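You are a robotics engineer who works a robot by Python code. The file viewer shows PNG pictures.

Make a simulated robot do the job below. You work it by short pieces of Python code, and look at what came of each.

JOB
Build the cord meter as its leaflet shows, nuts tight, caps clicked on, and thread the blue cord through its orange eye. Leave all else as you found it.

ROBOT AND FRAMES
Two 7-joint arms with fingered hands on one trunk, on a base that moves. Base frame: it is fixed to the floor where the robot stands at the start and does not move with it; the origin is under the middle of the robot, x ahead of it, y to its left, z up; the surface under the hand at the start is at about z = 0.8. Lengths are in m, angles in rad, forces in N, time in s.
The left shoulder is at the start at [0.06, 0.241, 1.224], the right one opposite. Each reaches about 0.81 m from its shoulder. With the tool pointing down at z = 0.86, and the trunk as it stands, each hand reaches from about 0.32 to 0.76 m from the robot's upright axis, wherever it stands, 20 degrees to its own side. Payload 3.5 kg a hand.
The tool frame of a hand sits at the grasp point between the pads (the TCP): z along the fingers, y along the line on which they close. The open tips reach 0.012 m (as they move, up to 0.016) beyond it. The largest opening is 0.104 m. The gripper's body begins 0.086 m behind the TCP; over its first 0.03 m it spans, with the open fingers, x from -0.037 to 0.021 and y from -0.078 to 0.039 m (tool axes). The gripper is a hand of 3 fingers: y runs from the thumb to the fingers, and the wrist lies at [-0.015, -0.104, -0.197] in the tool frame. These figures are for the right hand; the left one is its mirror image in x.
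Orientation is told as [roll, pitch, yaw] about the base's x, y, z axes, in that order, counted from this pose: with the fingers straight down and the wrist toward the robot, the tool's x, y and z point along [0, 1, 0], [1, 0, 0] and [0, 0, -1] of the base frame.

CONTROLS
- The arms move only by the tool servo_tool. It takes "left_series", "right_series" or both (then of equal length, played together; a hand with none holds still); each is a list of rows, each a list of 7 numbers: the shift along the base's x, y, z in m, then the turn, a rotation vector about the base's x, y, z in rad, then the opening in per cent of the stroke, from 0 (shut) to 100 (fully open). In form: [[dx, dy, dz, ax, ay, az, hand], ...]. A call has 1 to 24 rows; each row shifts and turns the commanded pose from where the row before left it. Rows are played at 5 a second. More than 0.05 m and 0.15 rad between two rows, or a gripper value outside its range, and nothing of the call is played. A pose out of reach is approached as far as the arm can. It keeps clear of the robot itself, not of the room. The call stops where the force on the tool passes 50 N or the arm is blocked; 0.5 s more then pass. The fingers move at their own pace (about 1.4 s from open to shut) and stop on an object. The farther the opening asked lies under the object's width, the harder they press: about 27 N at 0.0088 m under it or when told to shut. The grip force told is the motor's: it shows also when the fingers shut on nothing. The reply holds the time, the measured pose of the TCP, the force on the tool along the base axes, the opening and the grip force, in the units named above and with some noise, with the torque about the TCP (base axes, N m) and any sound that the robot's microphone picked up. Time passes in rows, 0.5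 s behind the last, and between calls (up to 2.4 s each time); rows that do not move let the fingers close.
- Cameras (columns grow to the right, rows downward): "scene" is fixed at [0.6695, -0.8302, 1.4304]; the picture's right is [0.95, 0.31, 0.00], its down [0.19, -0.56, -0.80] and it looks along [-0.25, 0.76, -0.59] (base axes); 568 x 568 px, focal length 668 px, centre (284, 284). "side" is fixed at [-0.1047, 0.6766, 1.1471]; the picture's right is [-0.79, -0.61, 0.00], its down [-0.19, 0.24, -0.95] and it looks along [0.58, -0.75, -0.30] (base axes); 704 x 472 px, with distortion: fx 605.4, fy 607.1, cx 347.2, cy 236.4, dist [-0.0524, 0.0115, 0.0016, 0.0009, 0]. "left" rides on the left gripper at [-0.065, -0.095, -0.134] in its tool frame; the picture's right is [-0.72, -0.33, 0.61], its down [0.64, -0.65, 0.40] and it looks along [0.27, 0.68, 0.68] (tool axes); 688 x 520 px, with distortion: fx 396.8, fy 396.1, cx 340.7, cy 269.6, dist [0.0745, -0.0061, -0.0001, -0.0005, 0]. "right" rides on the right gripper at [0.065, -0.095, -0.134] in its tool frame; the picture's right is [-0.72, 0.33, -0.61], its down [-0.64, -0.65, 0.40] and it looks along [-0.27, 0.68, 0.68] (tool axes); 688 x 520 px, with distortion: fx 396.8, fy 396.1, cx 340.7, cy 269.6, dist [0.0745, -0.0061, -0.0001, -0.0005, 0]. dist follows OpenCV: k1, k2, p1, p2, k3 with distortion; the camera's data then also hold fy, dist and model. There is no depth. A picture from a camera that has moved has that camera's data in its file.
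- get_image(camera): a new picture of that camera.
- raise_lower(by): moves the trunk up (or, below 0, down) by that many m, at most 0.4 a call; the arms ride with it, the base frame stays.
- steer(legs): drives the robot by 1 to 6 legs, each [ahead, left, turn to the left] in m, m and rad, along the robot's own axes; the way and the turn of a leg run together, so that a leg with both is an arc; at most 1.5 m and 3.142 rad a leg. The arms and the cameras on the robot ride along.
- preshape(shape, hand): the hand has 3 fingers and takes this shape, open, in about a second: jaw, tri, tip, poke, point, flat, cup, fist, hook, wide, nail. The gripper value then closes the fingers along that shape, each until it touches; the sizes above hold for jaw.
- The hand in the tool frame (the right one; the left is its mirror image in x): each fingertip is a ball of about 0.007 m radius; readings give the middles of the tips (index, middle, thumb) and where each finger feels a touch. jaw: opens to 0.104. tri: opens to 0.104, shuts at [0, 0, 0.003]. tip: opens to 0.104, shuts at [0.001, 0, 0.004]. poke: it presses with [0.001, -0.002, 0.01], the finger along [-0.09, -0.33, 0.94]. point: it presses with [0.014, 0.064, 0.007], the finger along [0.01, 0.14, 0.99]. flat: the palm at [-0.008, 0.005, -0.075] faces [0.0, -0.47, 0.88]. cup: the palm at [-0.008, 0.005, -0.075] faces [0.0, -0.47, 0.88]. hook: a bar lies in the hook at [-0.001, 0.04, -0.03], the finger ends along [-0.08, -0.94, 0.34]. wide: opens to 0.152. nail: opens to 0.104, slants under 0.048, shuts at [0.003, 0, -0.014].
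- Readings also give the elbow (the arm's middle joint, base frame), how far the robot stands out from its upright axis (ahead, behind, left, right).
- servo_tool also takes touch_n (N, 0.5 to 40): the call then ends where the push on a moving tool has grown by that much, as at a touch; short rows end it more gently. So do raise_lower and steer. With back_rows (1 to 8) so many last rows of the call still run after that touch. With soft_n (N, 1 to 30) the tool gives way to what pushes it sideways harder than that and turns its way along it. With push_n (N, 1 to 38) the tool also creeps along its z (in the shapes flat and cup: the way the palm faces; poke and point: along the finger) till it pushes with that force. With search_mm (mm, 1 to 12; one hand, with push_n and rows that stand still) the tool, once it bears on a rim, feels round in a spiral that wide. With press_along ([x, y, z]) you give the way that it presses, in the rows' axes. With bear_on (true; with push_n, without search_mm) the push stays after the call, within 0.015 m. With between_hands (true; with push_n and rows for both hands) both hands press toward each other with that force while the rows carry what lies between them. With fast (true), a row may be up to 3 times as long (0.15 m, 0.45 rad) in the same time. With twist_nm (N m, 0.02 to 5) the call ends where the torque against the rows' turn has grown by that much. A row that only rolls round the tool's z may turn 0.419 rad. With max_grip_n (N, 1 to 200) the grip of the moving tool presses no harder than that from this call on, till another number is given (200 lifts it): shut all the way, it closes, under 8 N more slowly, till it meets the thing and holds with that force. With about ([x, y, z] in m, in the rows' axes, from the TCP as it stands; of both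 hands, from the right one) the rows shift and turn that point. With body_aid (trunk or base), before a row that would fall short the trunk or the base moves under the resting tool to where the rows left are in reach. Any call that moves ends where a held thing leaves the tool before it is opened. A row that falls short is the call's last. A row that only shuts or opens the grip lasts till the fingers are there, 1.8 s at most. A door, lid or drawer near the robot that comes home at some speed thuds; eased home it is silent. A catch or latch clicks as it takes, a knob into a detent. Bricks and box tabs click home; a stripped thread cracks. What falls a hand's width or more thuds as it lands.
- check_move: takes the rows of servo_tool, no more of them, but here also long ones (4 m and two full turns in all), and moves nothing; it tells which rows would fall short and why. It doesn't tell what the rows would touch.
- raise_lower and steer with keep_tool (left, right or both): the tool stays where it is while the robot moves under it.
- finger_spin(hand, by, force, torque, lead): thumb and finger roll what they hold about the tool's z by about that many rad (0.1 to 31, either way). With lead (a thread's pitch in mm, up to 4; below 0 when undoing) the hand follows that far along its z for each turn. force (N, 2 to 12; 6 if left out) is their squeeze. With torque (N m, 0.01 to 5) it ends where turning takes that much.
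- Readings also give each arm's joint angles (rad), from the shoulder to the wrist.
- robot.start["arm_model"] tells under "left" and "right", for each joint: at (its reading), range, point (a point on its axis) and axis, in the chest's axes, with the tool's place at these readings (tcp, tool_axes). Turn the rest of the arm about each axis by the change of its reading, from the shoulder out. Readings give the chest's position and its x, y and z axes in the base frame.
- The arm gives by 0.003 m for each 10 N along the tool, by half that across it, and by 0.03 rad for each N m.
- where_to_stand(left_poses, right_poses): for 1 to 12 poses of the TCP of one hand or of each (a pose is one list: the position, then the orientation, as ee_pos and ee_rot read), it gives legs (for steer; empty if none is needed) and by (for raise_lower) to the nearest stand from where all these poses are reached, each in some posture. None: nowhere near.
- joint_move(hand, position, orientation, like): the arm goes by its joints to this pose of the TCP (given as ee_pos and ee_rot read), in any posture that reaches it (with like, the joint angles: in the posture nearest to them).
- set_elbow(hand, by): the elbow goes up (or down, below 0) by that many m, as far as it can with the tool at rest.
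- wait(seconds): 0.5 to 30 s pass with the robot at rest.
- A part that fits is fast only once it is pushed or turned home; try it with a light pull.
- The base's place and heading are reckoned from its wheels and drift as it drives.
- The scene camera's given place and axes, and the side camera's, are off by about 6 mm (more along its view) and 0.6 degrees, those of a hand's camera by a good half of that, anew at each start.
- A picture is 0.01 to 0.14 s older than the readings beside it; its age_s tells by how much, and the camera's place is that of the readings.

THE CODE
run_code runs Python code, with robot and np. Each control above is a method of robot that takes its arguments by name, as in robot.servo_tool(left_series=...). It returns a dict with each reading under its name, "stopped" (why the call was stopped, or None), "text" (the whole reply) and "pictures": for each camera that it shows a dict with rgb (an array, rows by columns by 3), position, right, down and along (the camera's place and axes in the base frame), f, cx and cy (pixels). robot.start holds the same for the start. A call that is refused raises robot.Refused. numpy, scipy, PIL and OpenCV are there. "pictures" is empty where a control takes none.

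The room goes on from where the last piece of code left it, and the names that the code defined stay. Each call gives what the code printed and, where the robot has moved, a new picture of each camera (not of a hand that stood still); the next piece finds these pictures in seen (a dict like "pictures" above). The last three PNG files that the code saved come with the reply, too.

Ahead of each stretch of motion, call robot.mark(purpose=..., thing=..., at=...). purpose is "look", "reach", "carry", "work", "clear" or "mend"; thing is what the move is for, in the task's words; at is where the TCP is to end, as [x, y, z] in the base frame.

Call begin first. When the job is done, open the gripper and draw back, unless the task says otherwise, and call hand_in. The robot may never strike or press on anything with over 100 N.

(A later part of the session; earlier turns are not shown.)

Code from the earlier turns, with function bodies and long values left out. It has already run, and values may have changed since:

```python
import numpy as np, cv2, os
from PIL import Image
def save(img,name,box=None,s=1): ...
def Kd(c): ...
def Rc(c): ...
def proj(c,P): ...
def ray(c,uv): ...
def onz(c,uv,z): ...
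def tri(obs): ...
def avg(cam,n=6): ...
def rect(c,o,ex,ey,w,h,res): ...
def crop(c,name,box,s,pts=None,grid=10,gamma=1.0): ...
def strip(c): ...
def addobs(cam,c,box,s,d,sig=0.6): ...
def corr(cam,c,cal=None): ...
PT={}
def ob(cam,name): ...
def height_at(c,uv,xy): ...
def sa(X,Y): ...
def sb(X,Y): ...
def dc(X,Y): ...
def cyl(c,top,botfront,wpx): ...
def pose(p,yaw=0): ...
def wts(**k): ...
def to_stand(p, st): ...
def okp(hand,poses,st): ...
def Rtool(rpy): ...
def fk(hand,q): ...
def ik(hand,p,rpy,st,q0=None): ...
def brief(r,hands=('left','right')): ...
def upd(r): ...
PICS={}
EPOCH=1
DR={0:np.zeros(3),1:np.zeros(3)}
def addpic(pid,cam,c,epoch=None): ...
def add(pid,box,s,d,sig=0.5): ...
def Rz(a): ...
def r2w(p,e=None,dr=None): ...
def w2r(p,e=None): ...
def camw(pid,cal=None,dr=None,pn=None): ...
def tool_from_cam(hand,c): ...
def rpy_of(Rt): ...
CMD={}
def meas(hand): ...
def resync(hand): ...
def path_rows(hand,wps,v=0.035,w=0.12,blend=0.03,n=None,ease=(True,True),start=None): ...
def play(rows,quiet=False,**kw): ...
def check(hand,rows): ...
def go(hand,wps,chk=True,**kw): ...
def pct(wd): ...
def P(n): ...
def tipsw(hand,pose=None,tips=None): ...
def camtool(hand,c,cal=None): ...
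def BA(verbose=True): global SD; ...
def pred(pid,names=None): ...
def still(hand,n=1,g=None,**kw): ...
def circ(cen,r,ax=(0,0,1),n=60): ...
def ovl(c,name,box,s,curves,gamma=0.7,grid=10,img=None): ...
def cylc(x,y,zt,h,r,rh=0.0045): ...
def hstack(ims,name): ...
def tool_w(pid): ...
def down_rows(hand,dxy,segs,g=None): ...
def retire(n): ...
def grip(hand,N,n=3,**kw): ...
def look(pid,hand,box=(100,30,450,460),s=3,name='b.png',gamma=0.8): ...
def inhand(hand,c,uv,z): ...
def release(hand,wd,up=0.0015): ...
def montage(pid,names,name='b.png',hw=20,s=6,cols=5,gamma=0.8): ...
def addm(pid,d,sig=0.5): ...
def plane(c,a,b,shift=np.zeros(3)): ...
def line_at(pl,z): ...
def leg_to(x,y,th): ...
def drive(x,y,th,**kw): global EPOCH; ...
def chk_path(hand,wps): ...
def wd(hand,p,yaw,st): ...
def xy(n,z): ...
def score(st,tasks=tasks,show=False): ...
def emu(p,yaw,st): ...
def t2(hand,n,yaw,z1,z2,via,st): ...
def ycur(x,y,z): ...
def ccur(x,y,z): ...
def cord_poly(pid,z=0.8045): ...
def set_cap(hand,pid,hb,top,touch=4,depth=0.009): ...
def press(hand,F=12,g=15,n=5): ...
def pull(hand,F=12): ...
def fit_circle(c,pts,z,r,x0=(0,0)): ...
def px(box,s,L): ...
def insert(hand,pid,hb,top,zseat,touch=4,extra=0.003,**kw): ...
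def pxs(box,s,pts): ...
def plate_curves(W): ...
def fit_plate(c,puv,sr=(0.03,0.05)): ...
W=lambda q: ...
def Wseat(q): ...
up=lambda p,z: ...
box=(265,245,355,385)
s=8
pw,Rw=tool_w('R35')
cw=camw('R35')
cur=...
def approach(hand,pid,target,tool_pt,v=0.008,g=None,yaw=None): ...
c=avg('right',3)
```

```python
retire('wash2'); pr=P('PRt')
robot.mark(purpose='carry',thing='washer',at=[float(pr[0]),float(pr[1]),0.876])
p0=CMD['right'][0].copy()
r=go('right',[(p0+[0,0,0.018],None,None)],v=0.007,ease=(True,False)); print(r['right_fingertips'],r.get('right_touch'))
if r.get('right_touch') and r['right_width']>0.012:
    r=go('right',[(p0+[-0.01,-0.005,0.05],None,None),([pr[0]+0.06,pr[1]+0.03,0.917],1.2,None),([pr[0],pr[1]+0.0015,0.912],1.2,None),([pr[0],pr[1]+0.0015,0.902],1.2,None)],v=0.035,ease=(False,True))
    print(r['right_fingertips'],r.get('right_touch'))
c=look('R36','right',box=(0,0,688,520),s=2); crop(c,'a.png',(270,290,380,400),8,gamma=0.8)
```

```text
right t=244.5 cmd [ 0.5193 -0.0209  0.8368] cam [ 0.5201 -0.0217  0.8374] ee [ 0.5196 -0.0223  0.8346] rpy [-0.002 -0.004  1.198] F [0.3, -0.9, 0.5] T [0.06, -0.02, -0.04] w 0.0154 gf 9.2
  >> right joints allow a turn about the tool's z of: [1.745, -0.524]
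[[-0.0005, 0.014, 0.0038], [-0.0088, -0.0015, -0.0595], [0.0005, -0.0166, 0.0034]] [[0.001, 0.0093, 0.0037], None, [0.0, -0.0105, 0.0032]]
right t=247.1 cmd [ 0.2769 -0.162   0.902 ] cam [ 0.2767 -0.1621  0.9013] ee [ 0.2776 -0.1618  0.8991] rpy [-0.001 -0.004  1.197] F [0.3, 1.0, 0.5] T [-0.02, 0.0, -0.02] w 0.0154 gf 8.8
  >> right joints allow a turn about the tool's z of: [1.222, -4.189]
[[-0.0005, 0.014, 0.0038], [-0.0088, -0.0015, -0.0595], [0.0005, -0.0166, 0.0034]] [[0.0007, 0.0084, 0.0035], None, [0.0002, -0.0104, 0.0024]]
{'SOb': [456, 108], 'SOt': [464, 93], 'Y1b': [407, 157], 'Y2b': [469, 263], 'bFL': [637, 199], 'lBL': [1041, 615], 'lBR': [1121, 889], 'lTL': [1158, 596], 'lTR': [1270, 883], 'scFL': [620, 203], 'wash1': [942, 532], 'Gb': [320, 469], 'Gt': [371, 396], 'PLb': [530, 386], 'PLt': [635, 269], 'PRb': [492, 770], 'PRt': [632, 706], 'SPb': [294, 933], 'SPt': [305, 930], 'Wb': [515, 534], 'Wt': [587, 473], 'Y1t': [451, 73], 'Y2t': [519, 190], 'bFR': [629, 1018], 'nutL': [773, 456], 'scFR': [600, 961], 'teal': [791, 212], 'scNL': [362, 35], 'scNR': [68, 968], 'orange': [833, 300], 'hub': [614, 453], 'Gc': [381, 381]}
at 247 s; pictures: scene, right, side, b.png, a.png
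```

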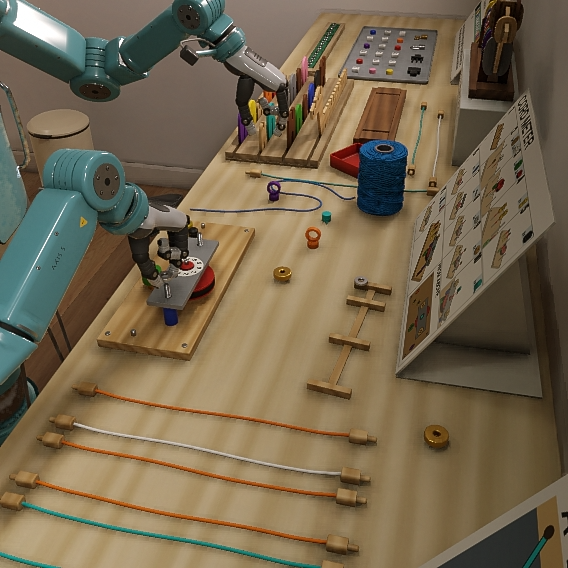

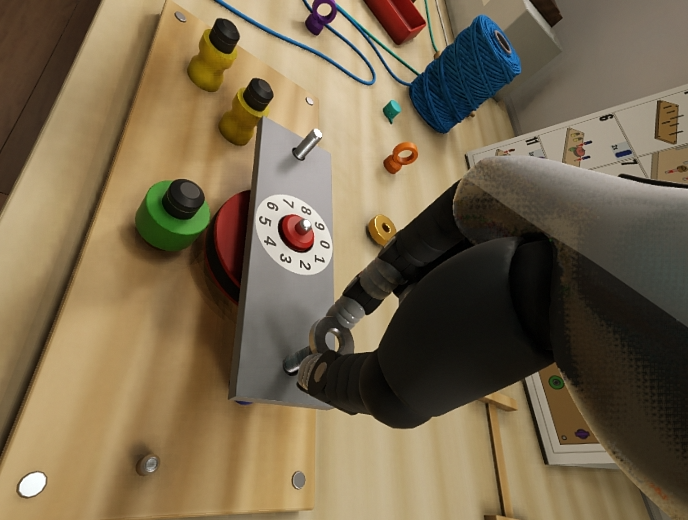

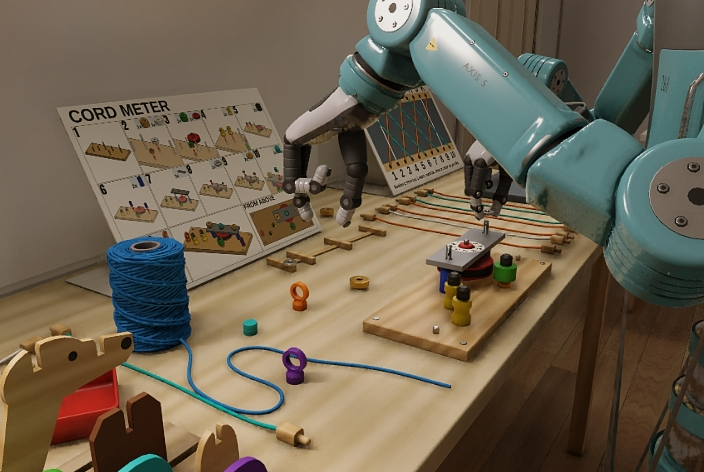

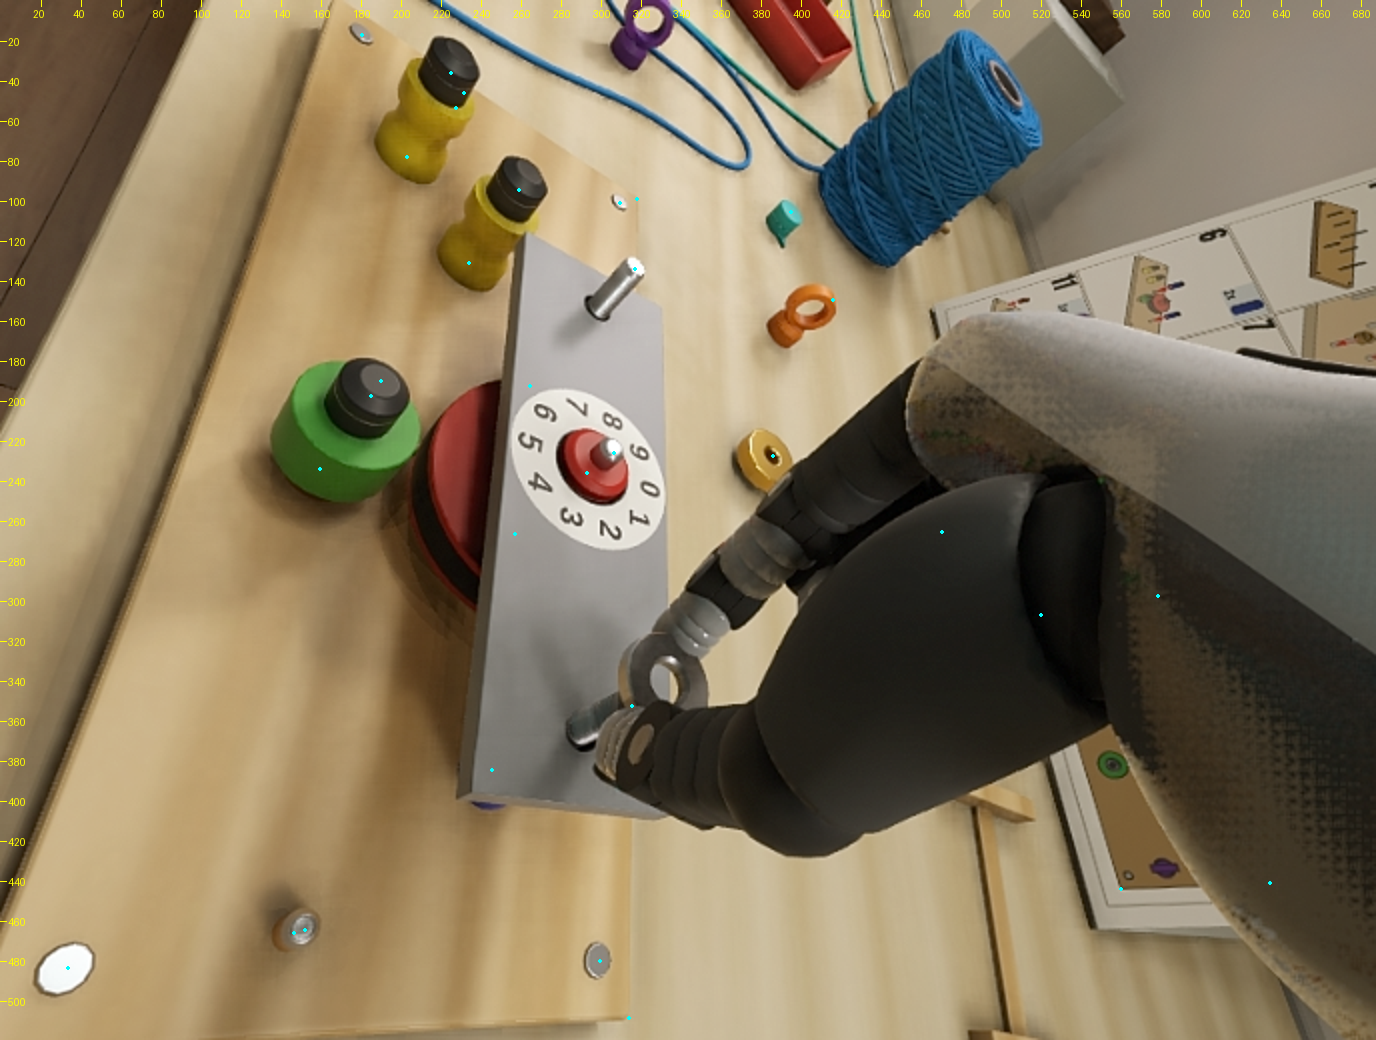

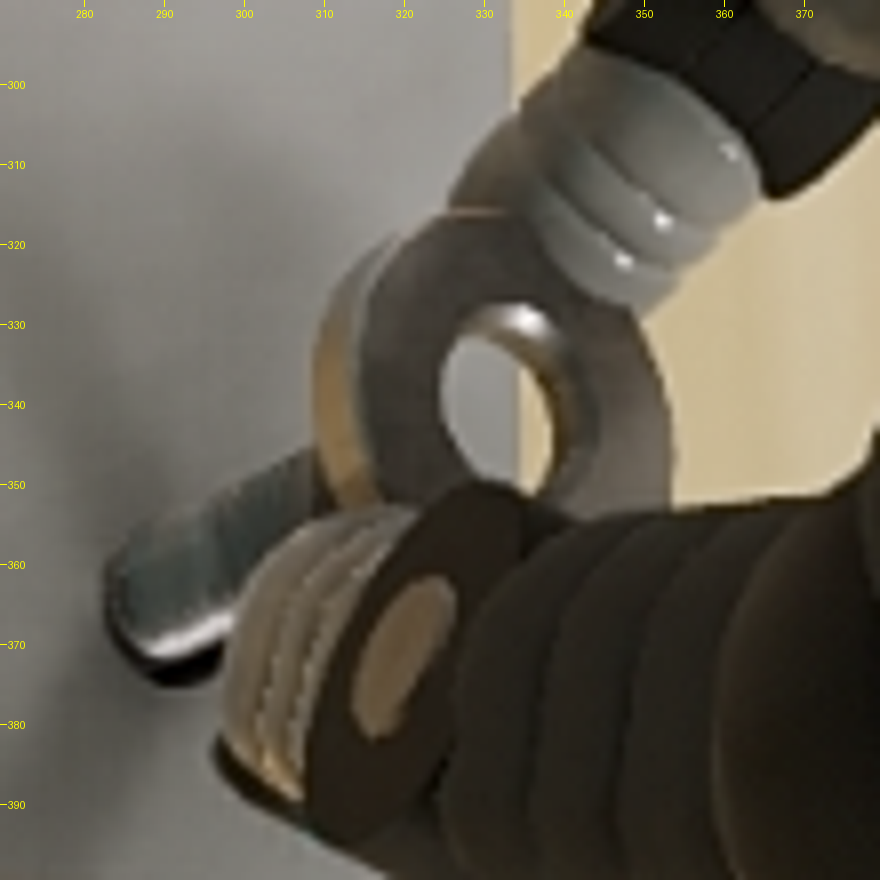

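```python
montage('R36',['scNL','scFL','scFR','scNR','SPt','PLt','hub','Gc','nutL','lBR'],name='a.png',hw=20,s=7,cols=5)
ct=camtool('right',c)
hb=inhand('right',c,pxs((270,290),8,[(519,400)]),0.001)[0]; print(hb)
ovl(ct,'b.png',(270,290,380,400),8,[circ(hb,0.0105),circ(hb+[0,0,0.004],0.0105),circ(hb,0.005),circ(hb+[0,0,0.004],0.005)])
```

```text
0.0005607102503713268
at 247 s; pictures: a.png, b.png
```

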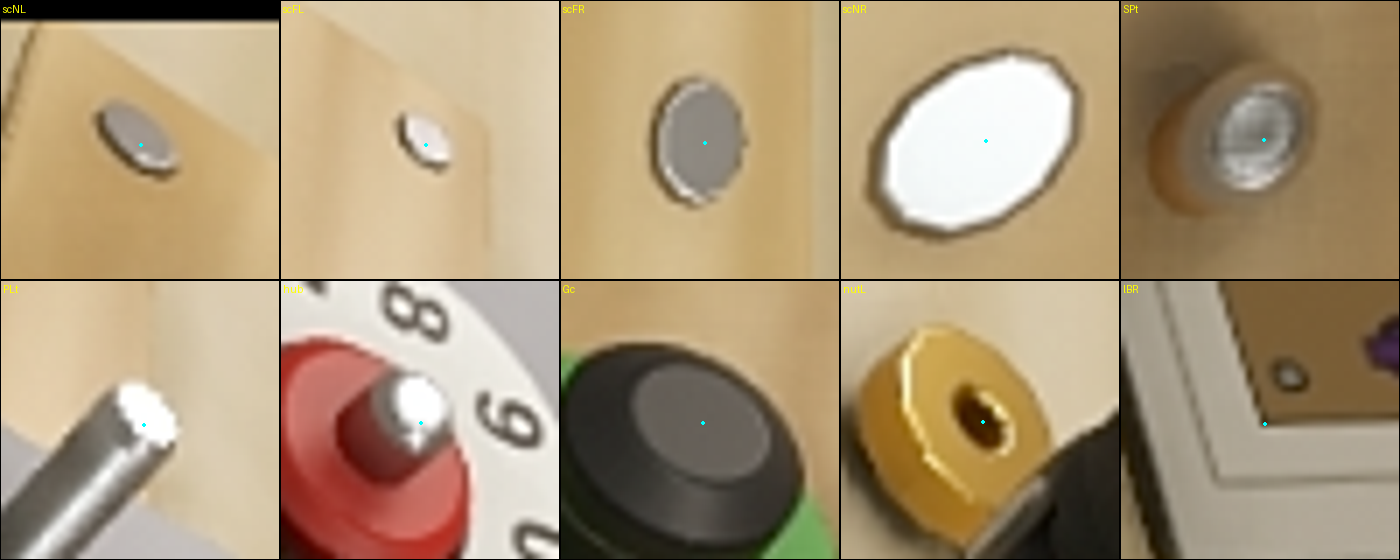

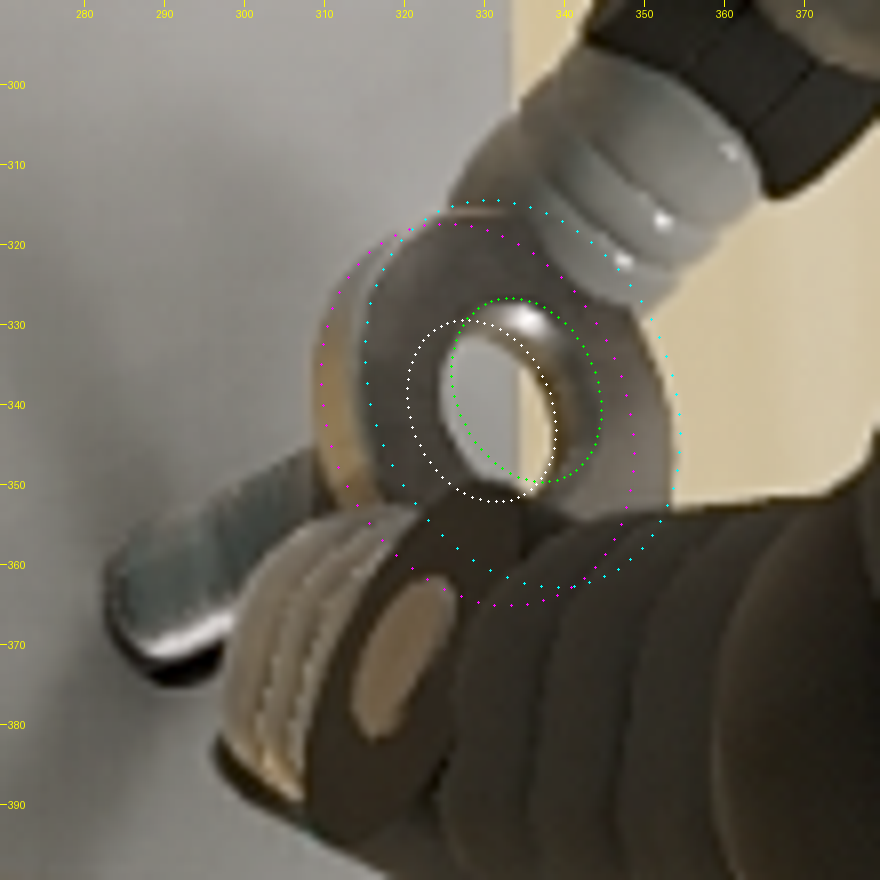

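```python
addm('R36',{'scNL':(140,136),'scFL':(427,139),'scFR':(702,141),'scNR':(979,142),'SPt':(1257,136),'PLt':(146,414),'hub':(419,403),'Gc':(702,421),'nutL':(983,420),'lBR':(1263,424)})
BA()
hb=np.ravel(inhand('right',c,pxs((270,290),8,[(517,400)]),0.001)); print(hb)
def slide_on(hand,pid,hb,top,ztcp,touch=3):
    pw,Rw=tool_w(pid); b=pw+Rw@hb; d=np.array(top)-b; gap=-d[2]; tot=pw[2]-ztcp; print('shift',d,'total',tot)
    rows=down_rows(hand,d,[(gap-0.003,0.004),(0.008,0.002),(tot-gap-0.005,0.0025)])
    z0=CMD[hand][0][2]; r=play({hand:rows},touch_n=touch); print('down',z0-CMD[hand][0][2],r[hand+'_fingertips'],r.get(hand+'_touch')); return r
r=slide_on('right','R36',hb+[0,0,0.004],PT['PRt'],0.8765)
c=avg('right',3); crop(c,'a.png',(270,280,390,400),7,gamma=0.8)
```

```text
left [-0.0016 -0.0012  0.0016  0.0047 -0.0039  0.0006] +- [0.0004 0.0004 0.0007 0.0011 0.0012 0.001 ]
right [-0.003   0.0037  0.0049  0.0033 -0.0006  0.0038] +- [0.0003 0.0003 0.0006 0.0009 0.0009 0.0009]
drift [-0.0006 -0.0019 -0.0005] +- [0.0008 0.001  0.0011] rms 0.55 []
[ 0.0006 -0.0001  0.001 ]
shift [ 0.0004 -0.0015 -0.0103] total 0.02433013629773695
right t=249.4 cmd [ 0.2773 -0.1634  0.8777] cam [ 0.2777 -0.1636  0.8777] ee [ 0.2782 -0.1638  0.8754] rpy [ 0.    -0.004  1.197] F [-0.3, -0.4, 1.3] T [0.04, -0.02, 0.0] w 0.0152 gf 9.4
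  >> right joints allow a turn about the tool's z of: [1.396, -4.189]
down 0.02433013629773706 [[-0.0005, 0.014, 0.0038], [-0.0088, -0.0015, -0.0595], [0.0005, -0.0166, 0.0034]] [[0.0012, 0.0097, 0.0058], None, [0.0008, -0.0103, 0.0026]]
at 249 s; pictures: scene, right, side, a.png
```

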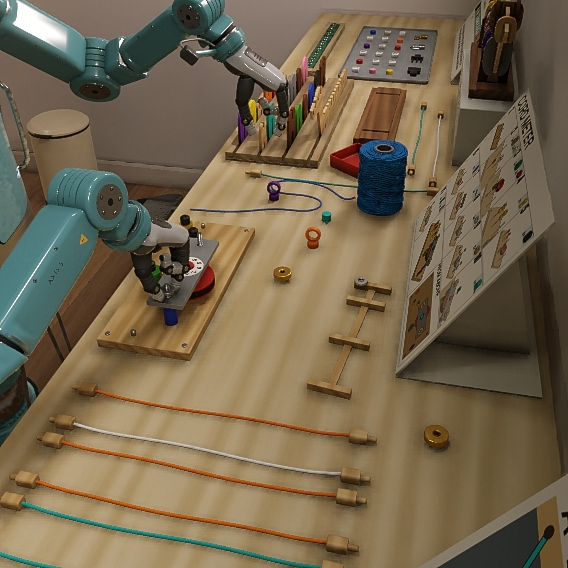

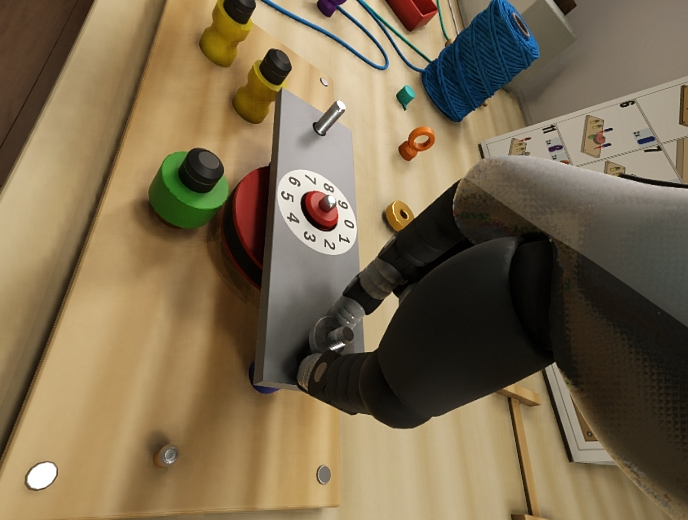

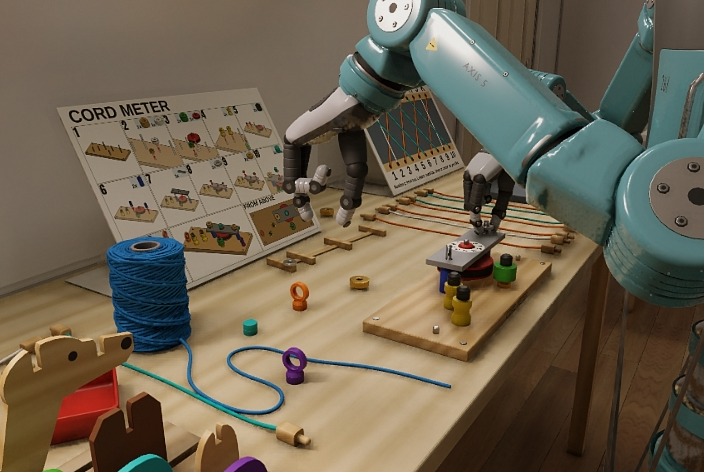

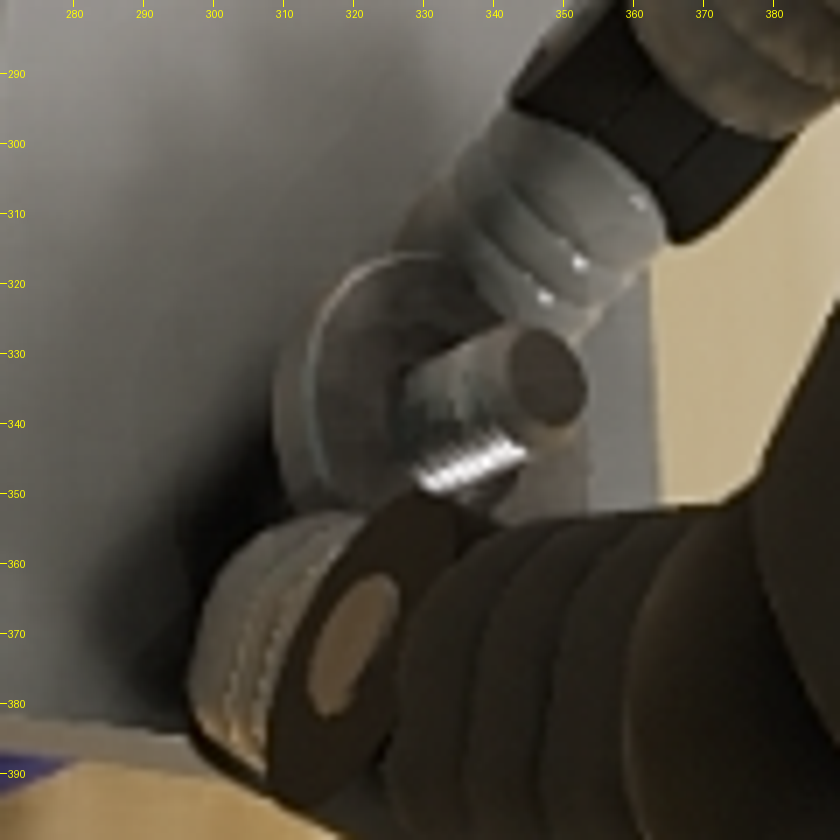

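```python
addpic('R37','right',c); add('R37',(270,280),7,{'PRt':(547,378)})
p0=CMD['right'][0].copy(); w1=P('wash1')
robot.mark(purpose='clear',thing='washer',at=[float(p0[0]),float(p0[1]),0.905])
r=play({'right':[[0,0,0,0,0,0,pct(0.026)],[0,0,0.001,0,0,0,pct(0.031)]]},quiet=True); print(r['right_width'],r.get('right_touch'))
c2=avg('right',2); crop(c2,'a.png',(260,280,380,400),7,gamma=0.8)
robot.mark(purpose='reach',thing='washer',at=[float(w1[0]),float(w1[1]),0.8185])
p0=CMD['right'][0].copy()
r=go('right',[([p0[0],p0[1],0.912],None,None),([p0[0]+0.07,p0[1]+0.03,0.912],None,None),([w1[0]-0.015,w1[1]-0.01,0.868],1.2,None),([w1[0],w1[1]+0.001,0.840],1.2,pct(0.031))],v=0.035,blend=0.012)
c=look('R38','right',box=(0,0,688,520),s=2,name=None); montage('R38',['wash1','teal','nutL'],name='b.png',hw=28,s=10,cols=3); montage('R37',['scFL','scFR','scNR','SPt','PLt','hub','Gc','nutL','lBR'],name='c.png',hw=20,s=7,cols=5)
```

```text
>> right joints allow a turn about the tool's z of: [1.396, -4.189]
0.0338 None
right t=254.1 cmd [0.5199 0.0244 0.84  ] cam [0.5193 0.0248 0.8385] ee [0.5198 0.0241 0.8379] rpy [ 0.    -0.001  1.2  ] F [-0.5, -0.1, 0.6] T [0.05, 0.01, 0.01] w 0.0315 gf 0.0
  >> right joints allow a turn about the tool's z of: [1.396, -0.175]
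{'SOt': [491, 438], 'lBL': [880, 883], 'lTL': [1143, 869], 'wash1': [620, 713], 'orange': [288, 115]}
at 254 s; pictures: scene, right, side, a.png, b.png, c.png
```

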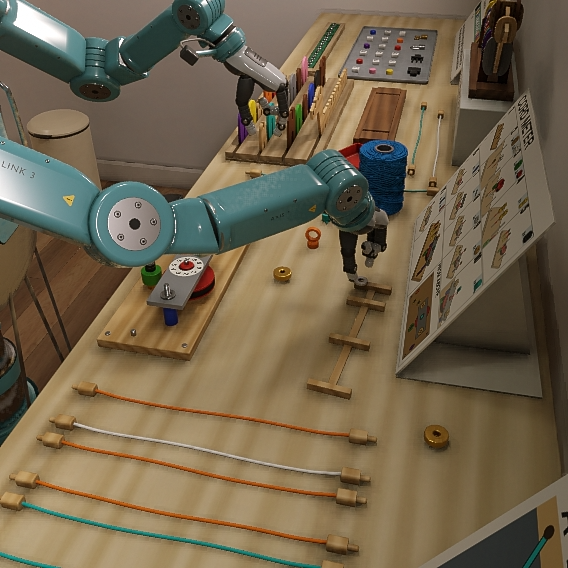

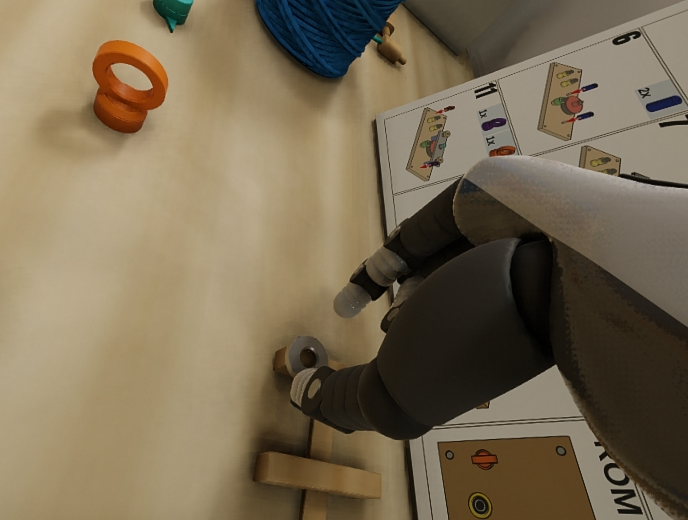

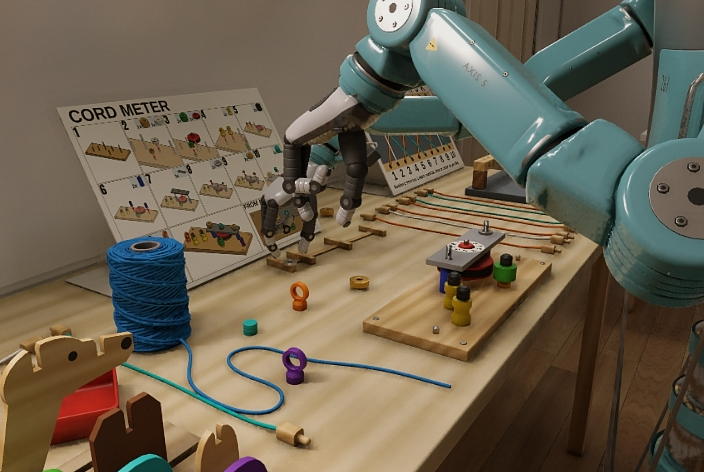

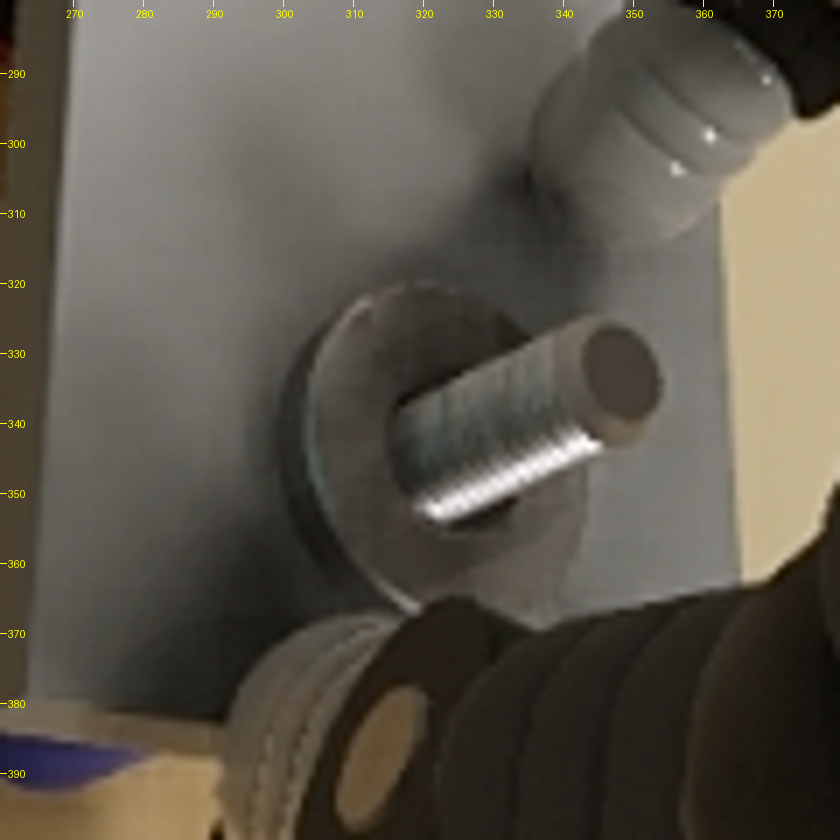

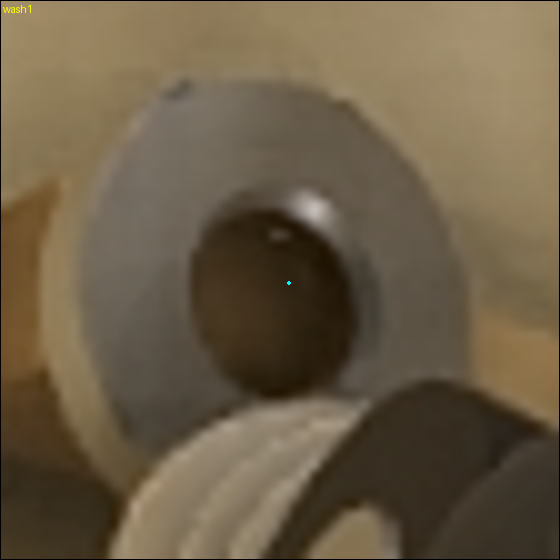

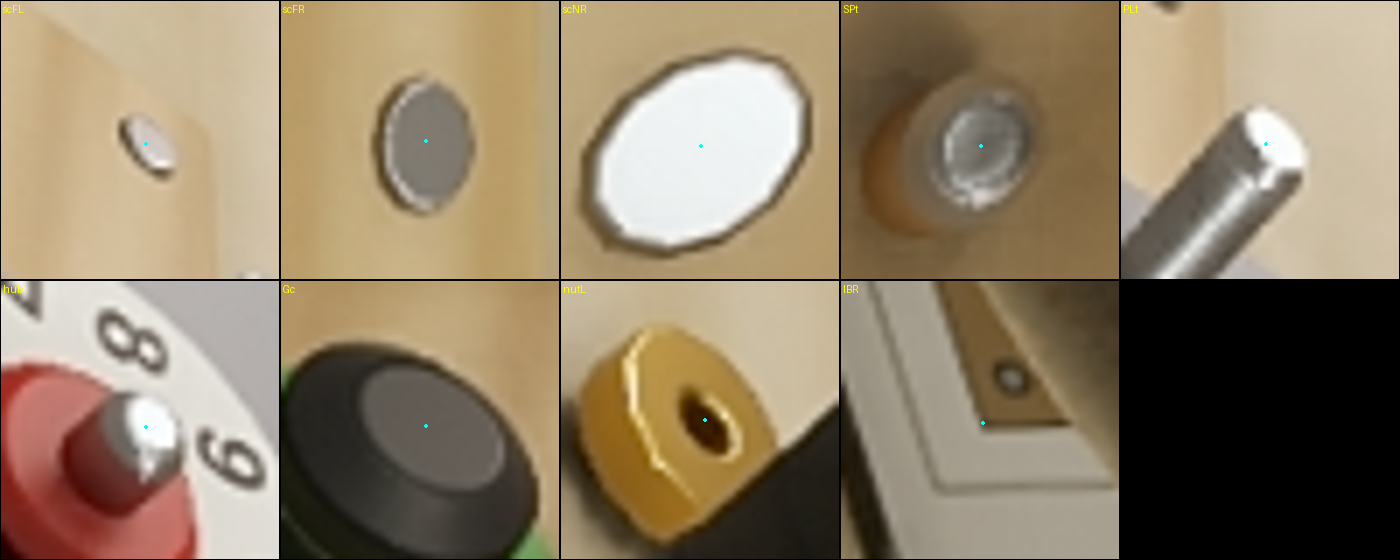

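```python
addm('R37',{'scFL':(150,142),'scFR':(428,144),'scNR':(701,150),'SPt':(984,146),'PLt':(1274,138),'hub':(152,424),'Gc':(432,428),'nutL':(709,423),'lBR':(981,429)})
addm('R38',{'wash1':(284,295)}); add('R38',(0,0),1,{'lBL':(439,441.5)},sig=1.0)
BA()
r=approach('right','R38',PT['wash1']-[0,0,0.002],[0.0003,-0.0008,0.003])
r=grip('right',9,n=3)
c=avg('right',3); crop(c,'a.png',(270,270,390,420),6,gamma=0.8)
```

```text
left [-0.0016 -0.0012  0.0016  0.0048 -0.0043  0.0007] +- [0.0004 0.0004 0.0007 0.0011 0.0011 0.001 ]
right [-0.003   0.0036  0.005   0.0037 -0.0005  0.004 ] +- [0.0003 0.0003 0.0006 0.0009 0.0009 0.0008]
drift [-0.0006 -0.0019 -0.0005] +- [0.0008 0.001  0.0011] rms 0.55 []
move [ 0.0014 -0.001  -0.0209]
right t=255.3 cmd [0.5213 0.0234 0.8191] cam [0.5213 0.0217 0.82  ] ee [0.5209 0.0236 0.8175] rpy [-0.003 -0.002  1.2  ] F [0.5, 0.0, 0.1] T [-0.03, 0.0, 0.01] w 0.0315 gf 0.0
  >> right joints allow a turn about the tool's z of: [1.396, -0.175]
right t=257.2 cmd [0.5213 0.0234 0.8191] cam [0.5212 0.0212 0.8197] ee [0.5209 0.0231 0.8171] rpy [-0.003 -0.001  1.199] F [-0.9, -0.7, 0.3] T [0.01, -0.01, -0.01] w 0.0189 gf 8.7
  >> right joints allow a turn about the tool's z of: [1.396, -0.175]
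[[0.001, 0.016, 0.0042], [-0.0083, -0.0042, -0.0563], [-0.0004, -0.0138, 0.0023]] [[0.0012, 0.0107, 0.0044], None, [0.0004, -0.0088, 0.0021]]
at 257 s; pictures: scene, right, side, a.png
```

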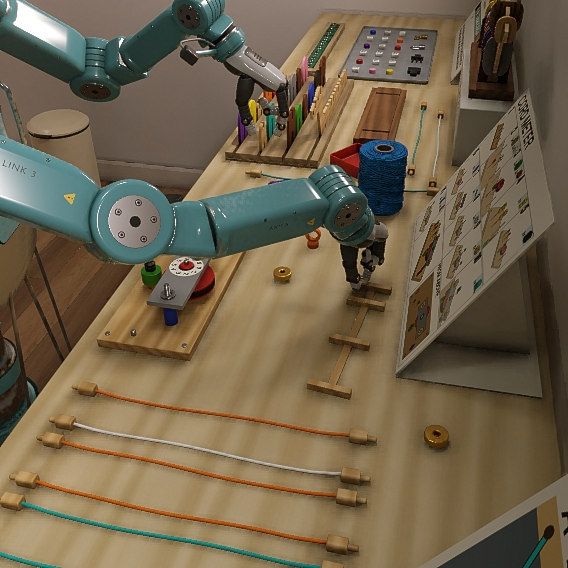

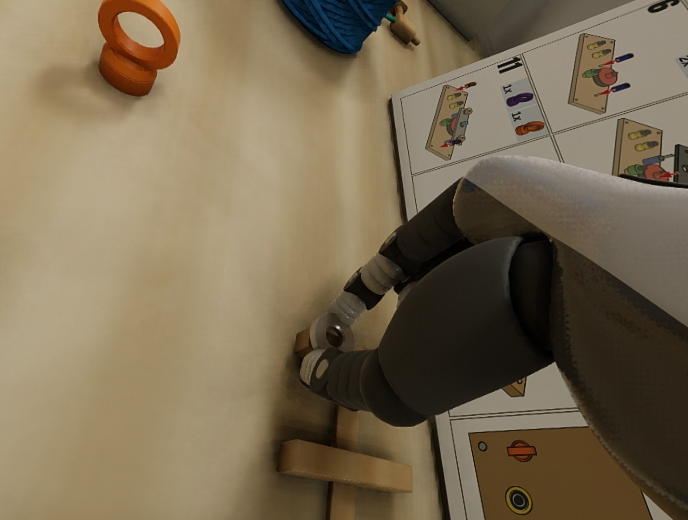

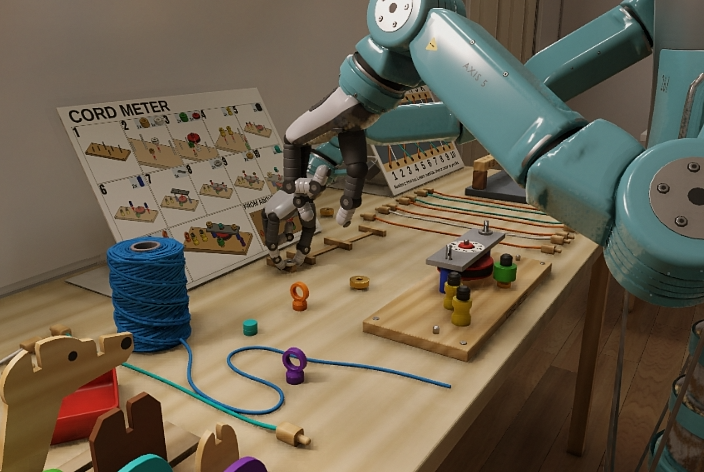

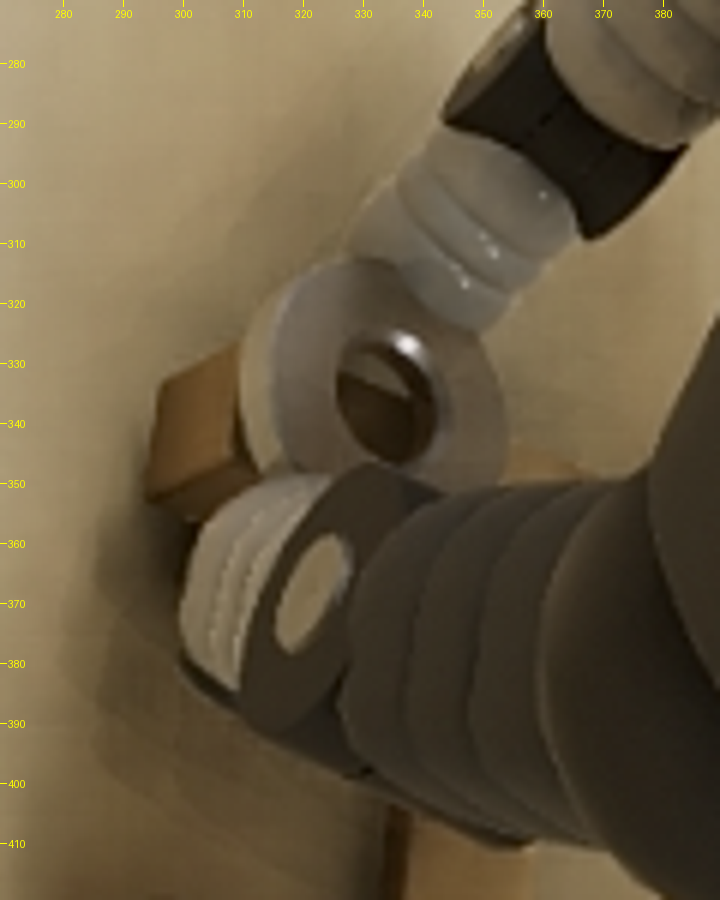

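```python
retire('wash1'); pl=P('PLt')
robot.mark(purpose='carry',thing='washer',at=[float(pl[0]),float(pl[1]),0.877])
p0=CMD['right'][0].copy()
r=go('right',[(p0+[0,0,0.018],None,None)],v=0.007,ease=(True,False)); print(r['right_fingertips'],r.get('right_touch'))
if r.get('right_touch') and r['right_width']>0.012:
    r=go('right',[(p0+[-0.01,-0.003,0.05],None,None),([pl[0]+0.06,pl[1]+0.01,0.917],1.2,None),([pl[0]-0.0005,pl[1]-0.001,0.912],1.2,None),([pl[0]-0.0005,pl[1]-0.001,0.902],1.2,None)],v=0.035,ease=(False,True))
    print(r['right_fingertips'],r.get('right_touch'))
c=look('R39','right',box=(0,0,688,520),s=2,name=None); crop(c,'a.png',(270,290,380,400),8,gamma=0.8)
montage('R39',['scNL','scFL','SOt','hub','Gc','teal','nutL','PRt','lBR','scFR'],name='b.png',hw=20,s=7,cols=5)
```

```text
right t=258.5 cmd [0.5213 0.0234 0.8371] cam [0.5205 0.0232 0.8366] ee [0.521  0.0237 0.8353] rpy [-0.003 -0.003  1.2  ] F [0.2, -0.6, -0.1] T [0.01, 0.01, -0.01] w 0.0189 gf 8.6
  >> right joints allow a turn about the tool's z of: [1.396, -0.175]
[[0.001, 0.016, 0.0042], [-0.0083, -0.0035, -0.0581], [-0.0004, -0.0138, 0.0023]] [[0.0004, 0.0114, 0.0043], None, [0.0001, -0.009, 0.003]]
right t=260.9 cmd [ 0.2649 -0.0251  0.902 ] cam [ 0.2638 -0.0262  0.9001] ee [ 0.2645 -0.026   0.9003] rpy [-0.003 -0.003  1.199] F [0.7, -0.6, 0.4] T [0.01, -0.02, 0.01] w 0.0189 gf 8.8
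  >> right joints allow a turn about the tool's z of: [1.047, -3.491]
[[0.001, 0.016, 0.0042], [-0.0081, -0.002, -0.0583], [0.0008, -0.014, 0.0016]] [[0.0013, 0.0122, 0.0038], None, [0.0007, -0.0091, 0.0028]]
{'SOb': [419, 363], 'SOt': [429, 350], 'Y1b': [351, 456], 'Y2b': [427, 591], 'bFL': [642, 422], 'cordend': [275, 142], 'lBL': [1116, 869], 'lTL': [1262, 862], 'scFL': [621, 437], 'PLb': [501, 757], 'PLt': [641, 691], 'Wb': [472, 1027], 'Wt': [570, 1027], 'Y1t': [403, 386], 'Y2t': [489, 537], 'nutL': [806, 743], 'teal': [818, 384], 'bNL': [268, 249], 'scNL': [299, 294], 'purple': [675, 166], 'orange': [872, 517], 'hub': [609, 1021]}
at 261 s; pictures: scene, right, side, a.png, b.png
```

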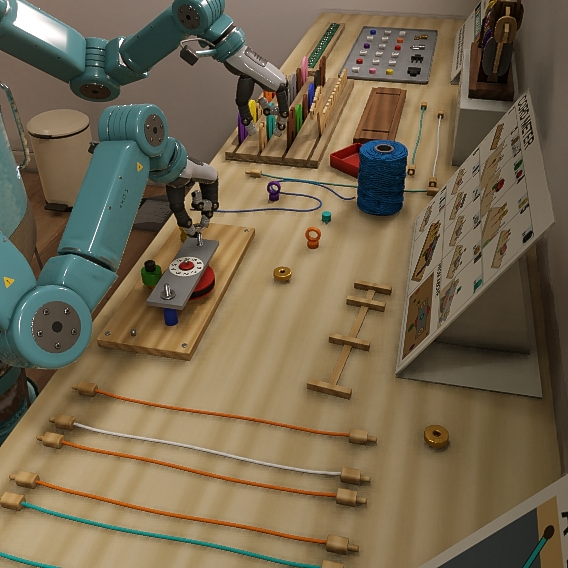

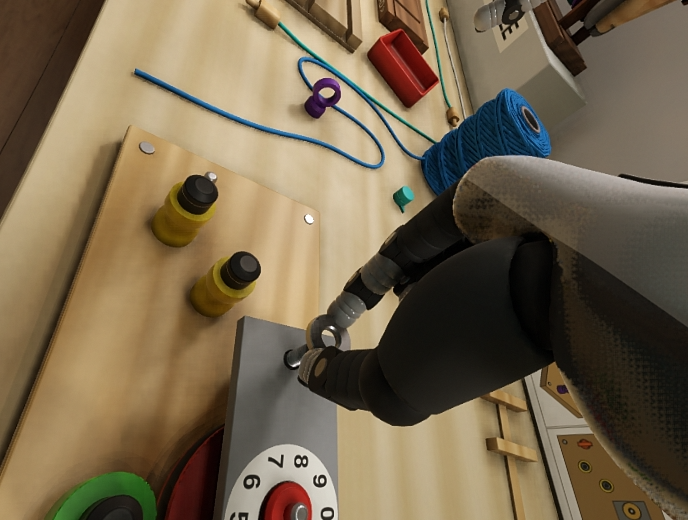

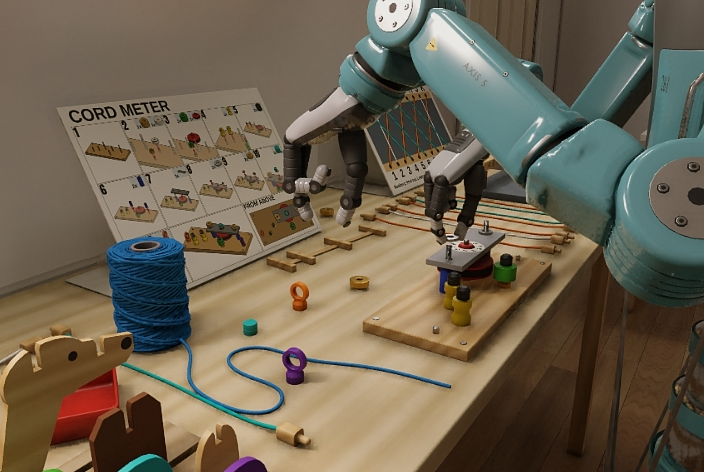

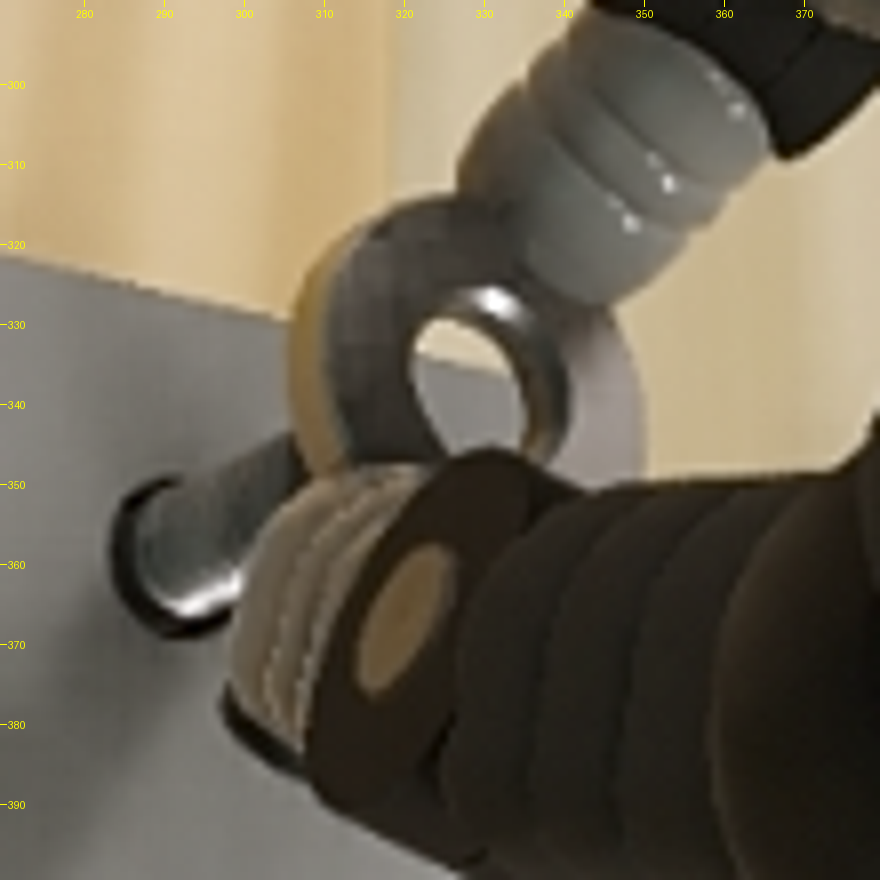

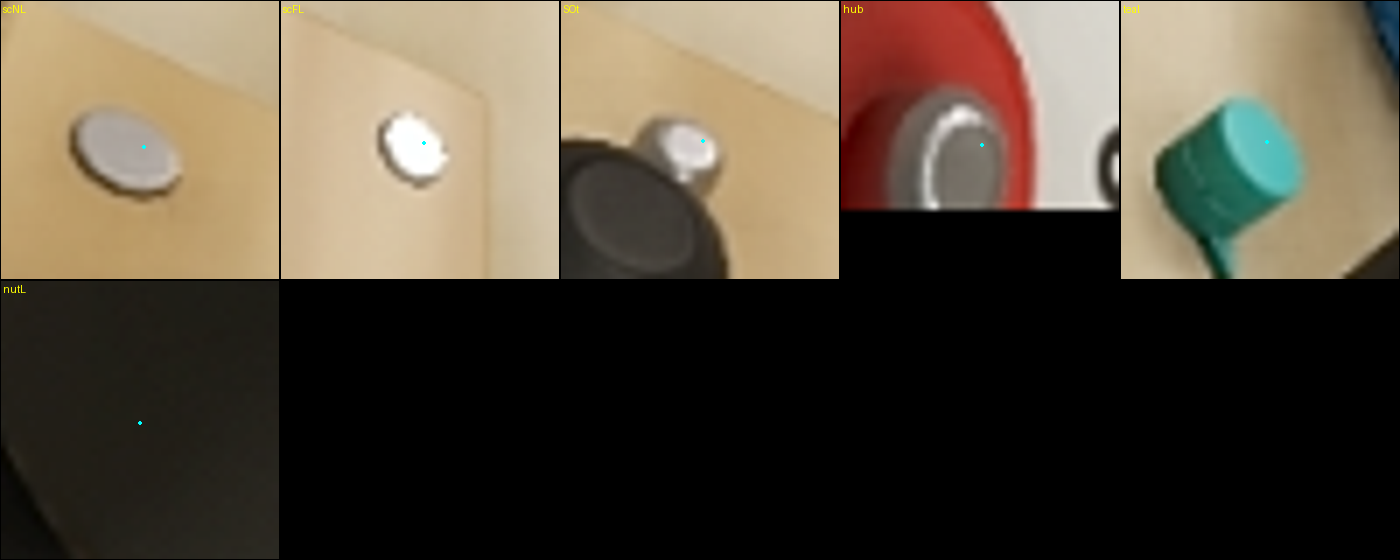

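```python
addm('R39',{'scNL':(128,148),'scFL':(414,146),'SOt':(690,145),'hub':(967,168),'teal':(1260,150)})
BA()
pw,Rw=tool_w('R39'); ct=camtool('right',c)
uv=pxs((270,290),8,[(490,381)])
for z in(0.001,0.002,0.003,0.004): print(z,np.ravel(inhand('right',c,uv,z)))
print('post in tool',(PT['PLt']-pw)@Rw)
hb=np.ravel(inhand('right',c,uv,0.002))
ovl(ct,'b.png',(270,290,380,400),8,[circ(hb,0.0105),circ(hb+[0,0,0.004],0.0105),circ(hb,0.005),circ(hb+[0,0,0.004],0.005)])
cS=avg('scene',6); cD=avg('side',6); b_=pw+Rw@hb
cur=[circ(b_,0.0105),circ(b_-[0,0,0.004],0.0105),circ(PT['PLt'],0.003)]
a=ovl(corr('scene',cS),None,(180,205,220,250),14,[x[::4] for x in cur]); b=ovl(corr('side',cD),None,(428,215,470,262),14,[x[::4] for x in cur])
im=Image.new('RGB',(a.width+b.width,700)); im.paste(a,(0,0)); im.paste(b,(a.width,0)); im.save('a.png')
```

```text
left [-0.0016 -0.0012  0.0016  0.0048 -0.0043  0.0008] +- [0.0004 0.0004 0.0007 0.0011 0.0011 0.001 ]
right [-0.003   0.0036  0.005   0.0036 -0.0006  0.0041] +- [0.0003 0.0003 0.0006 0.0009 0.0009 0.0008]
drift [-0.0006 -0.0019 -0.0005] +- [0.0008 0.001  0.0011] rms 0.55 []
0.001 [ 0.0025 -0.0002  0.001 ]
0.002 [0.002  0.0005 0.002 ]
0.003 [0.0016 0.0012 0.003 ]
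0.004 [0.0011 0.002  0.004 ]
post in tool [-0.0003  0.0013  0.0146]
at 261 s; pictures: b.png, a.png
```

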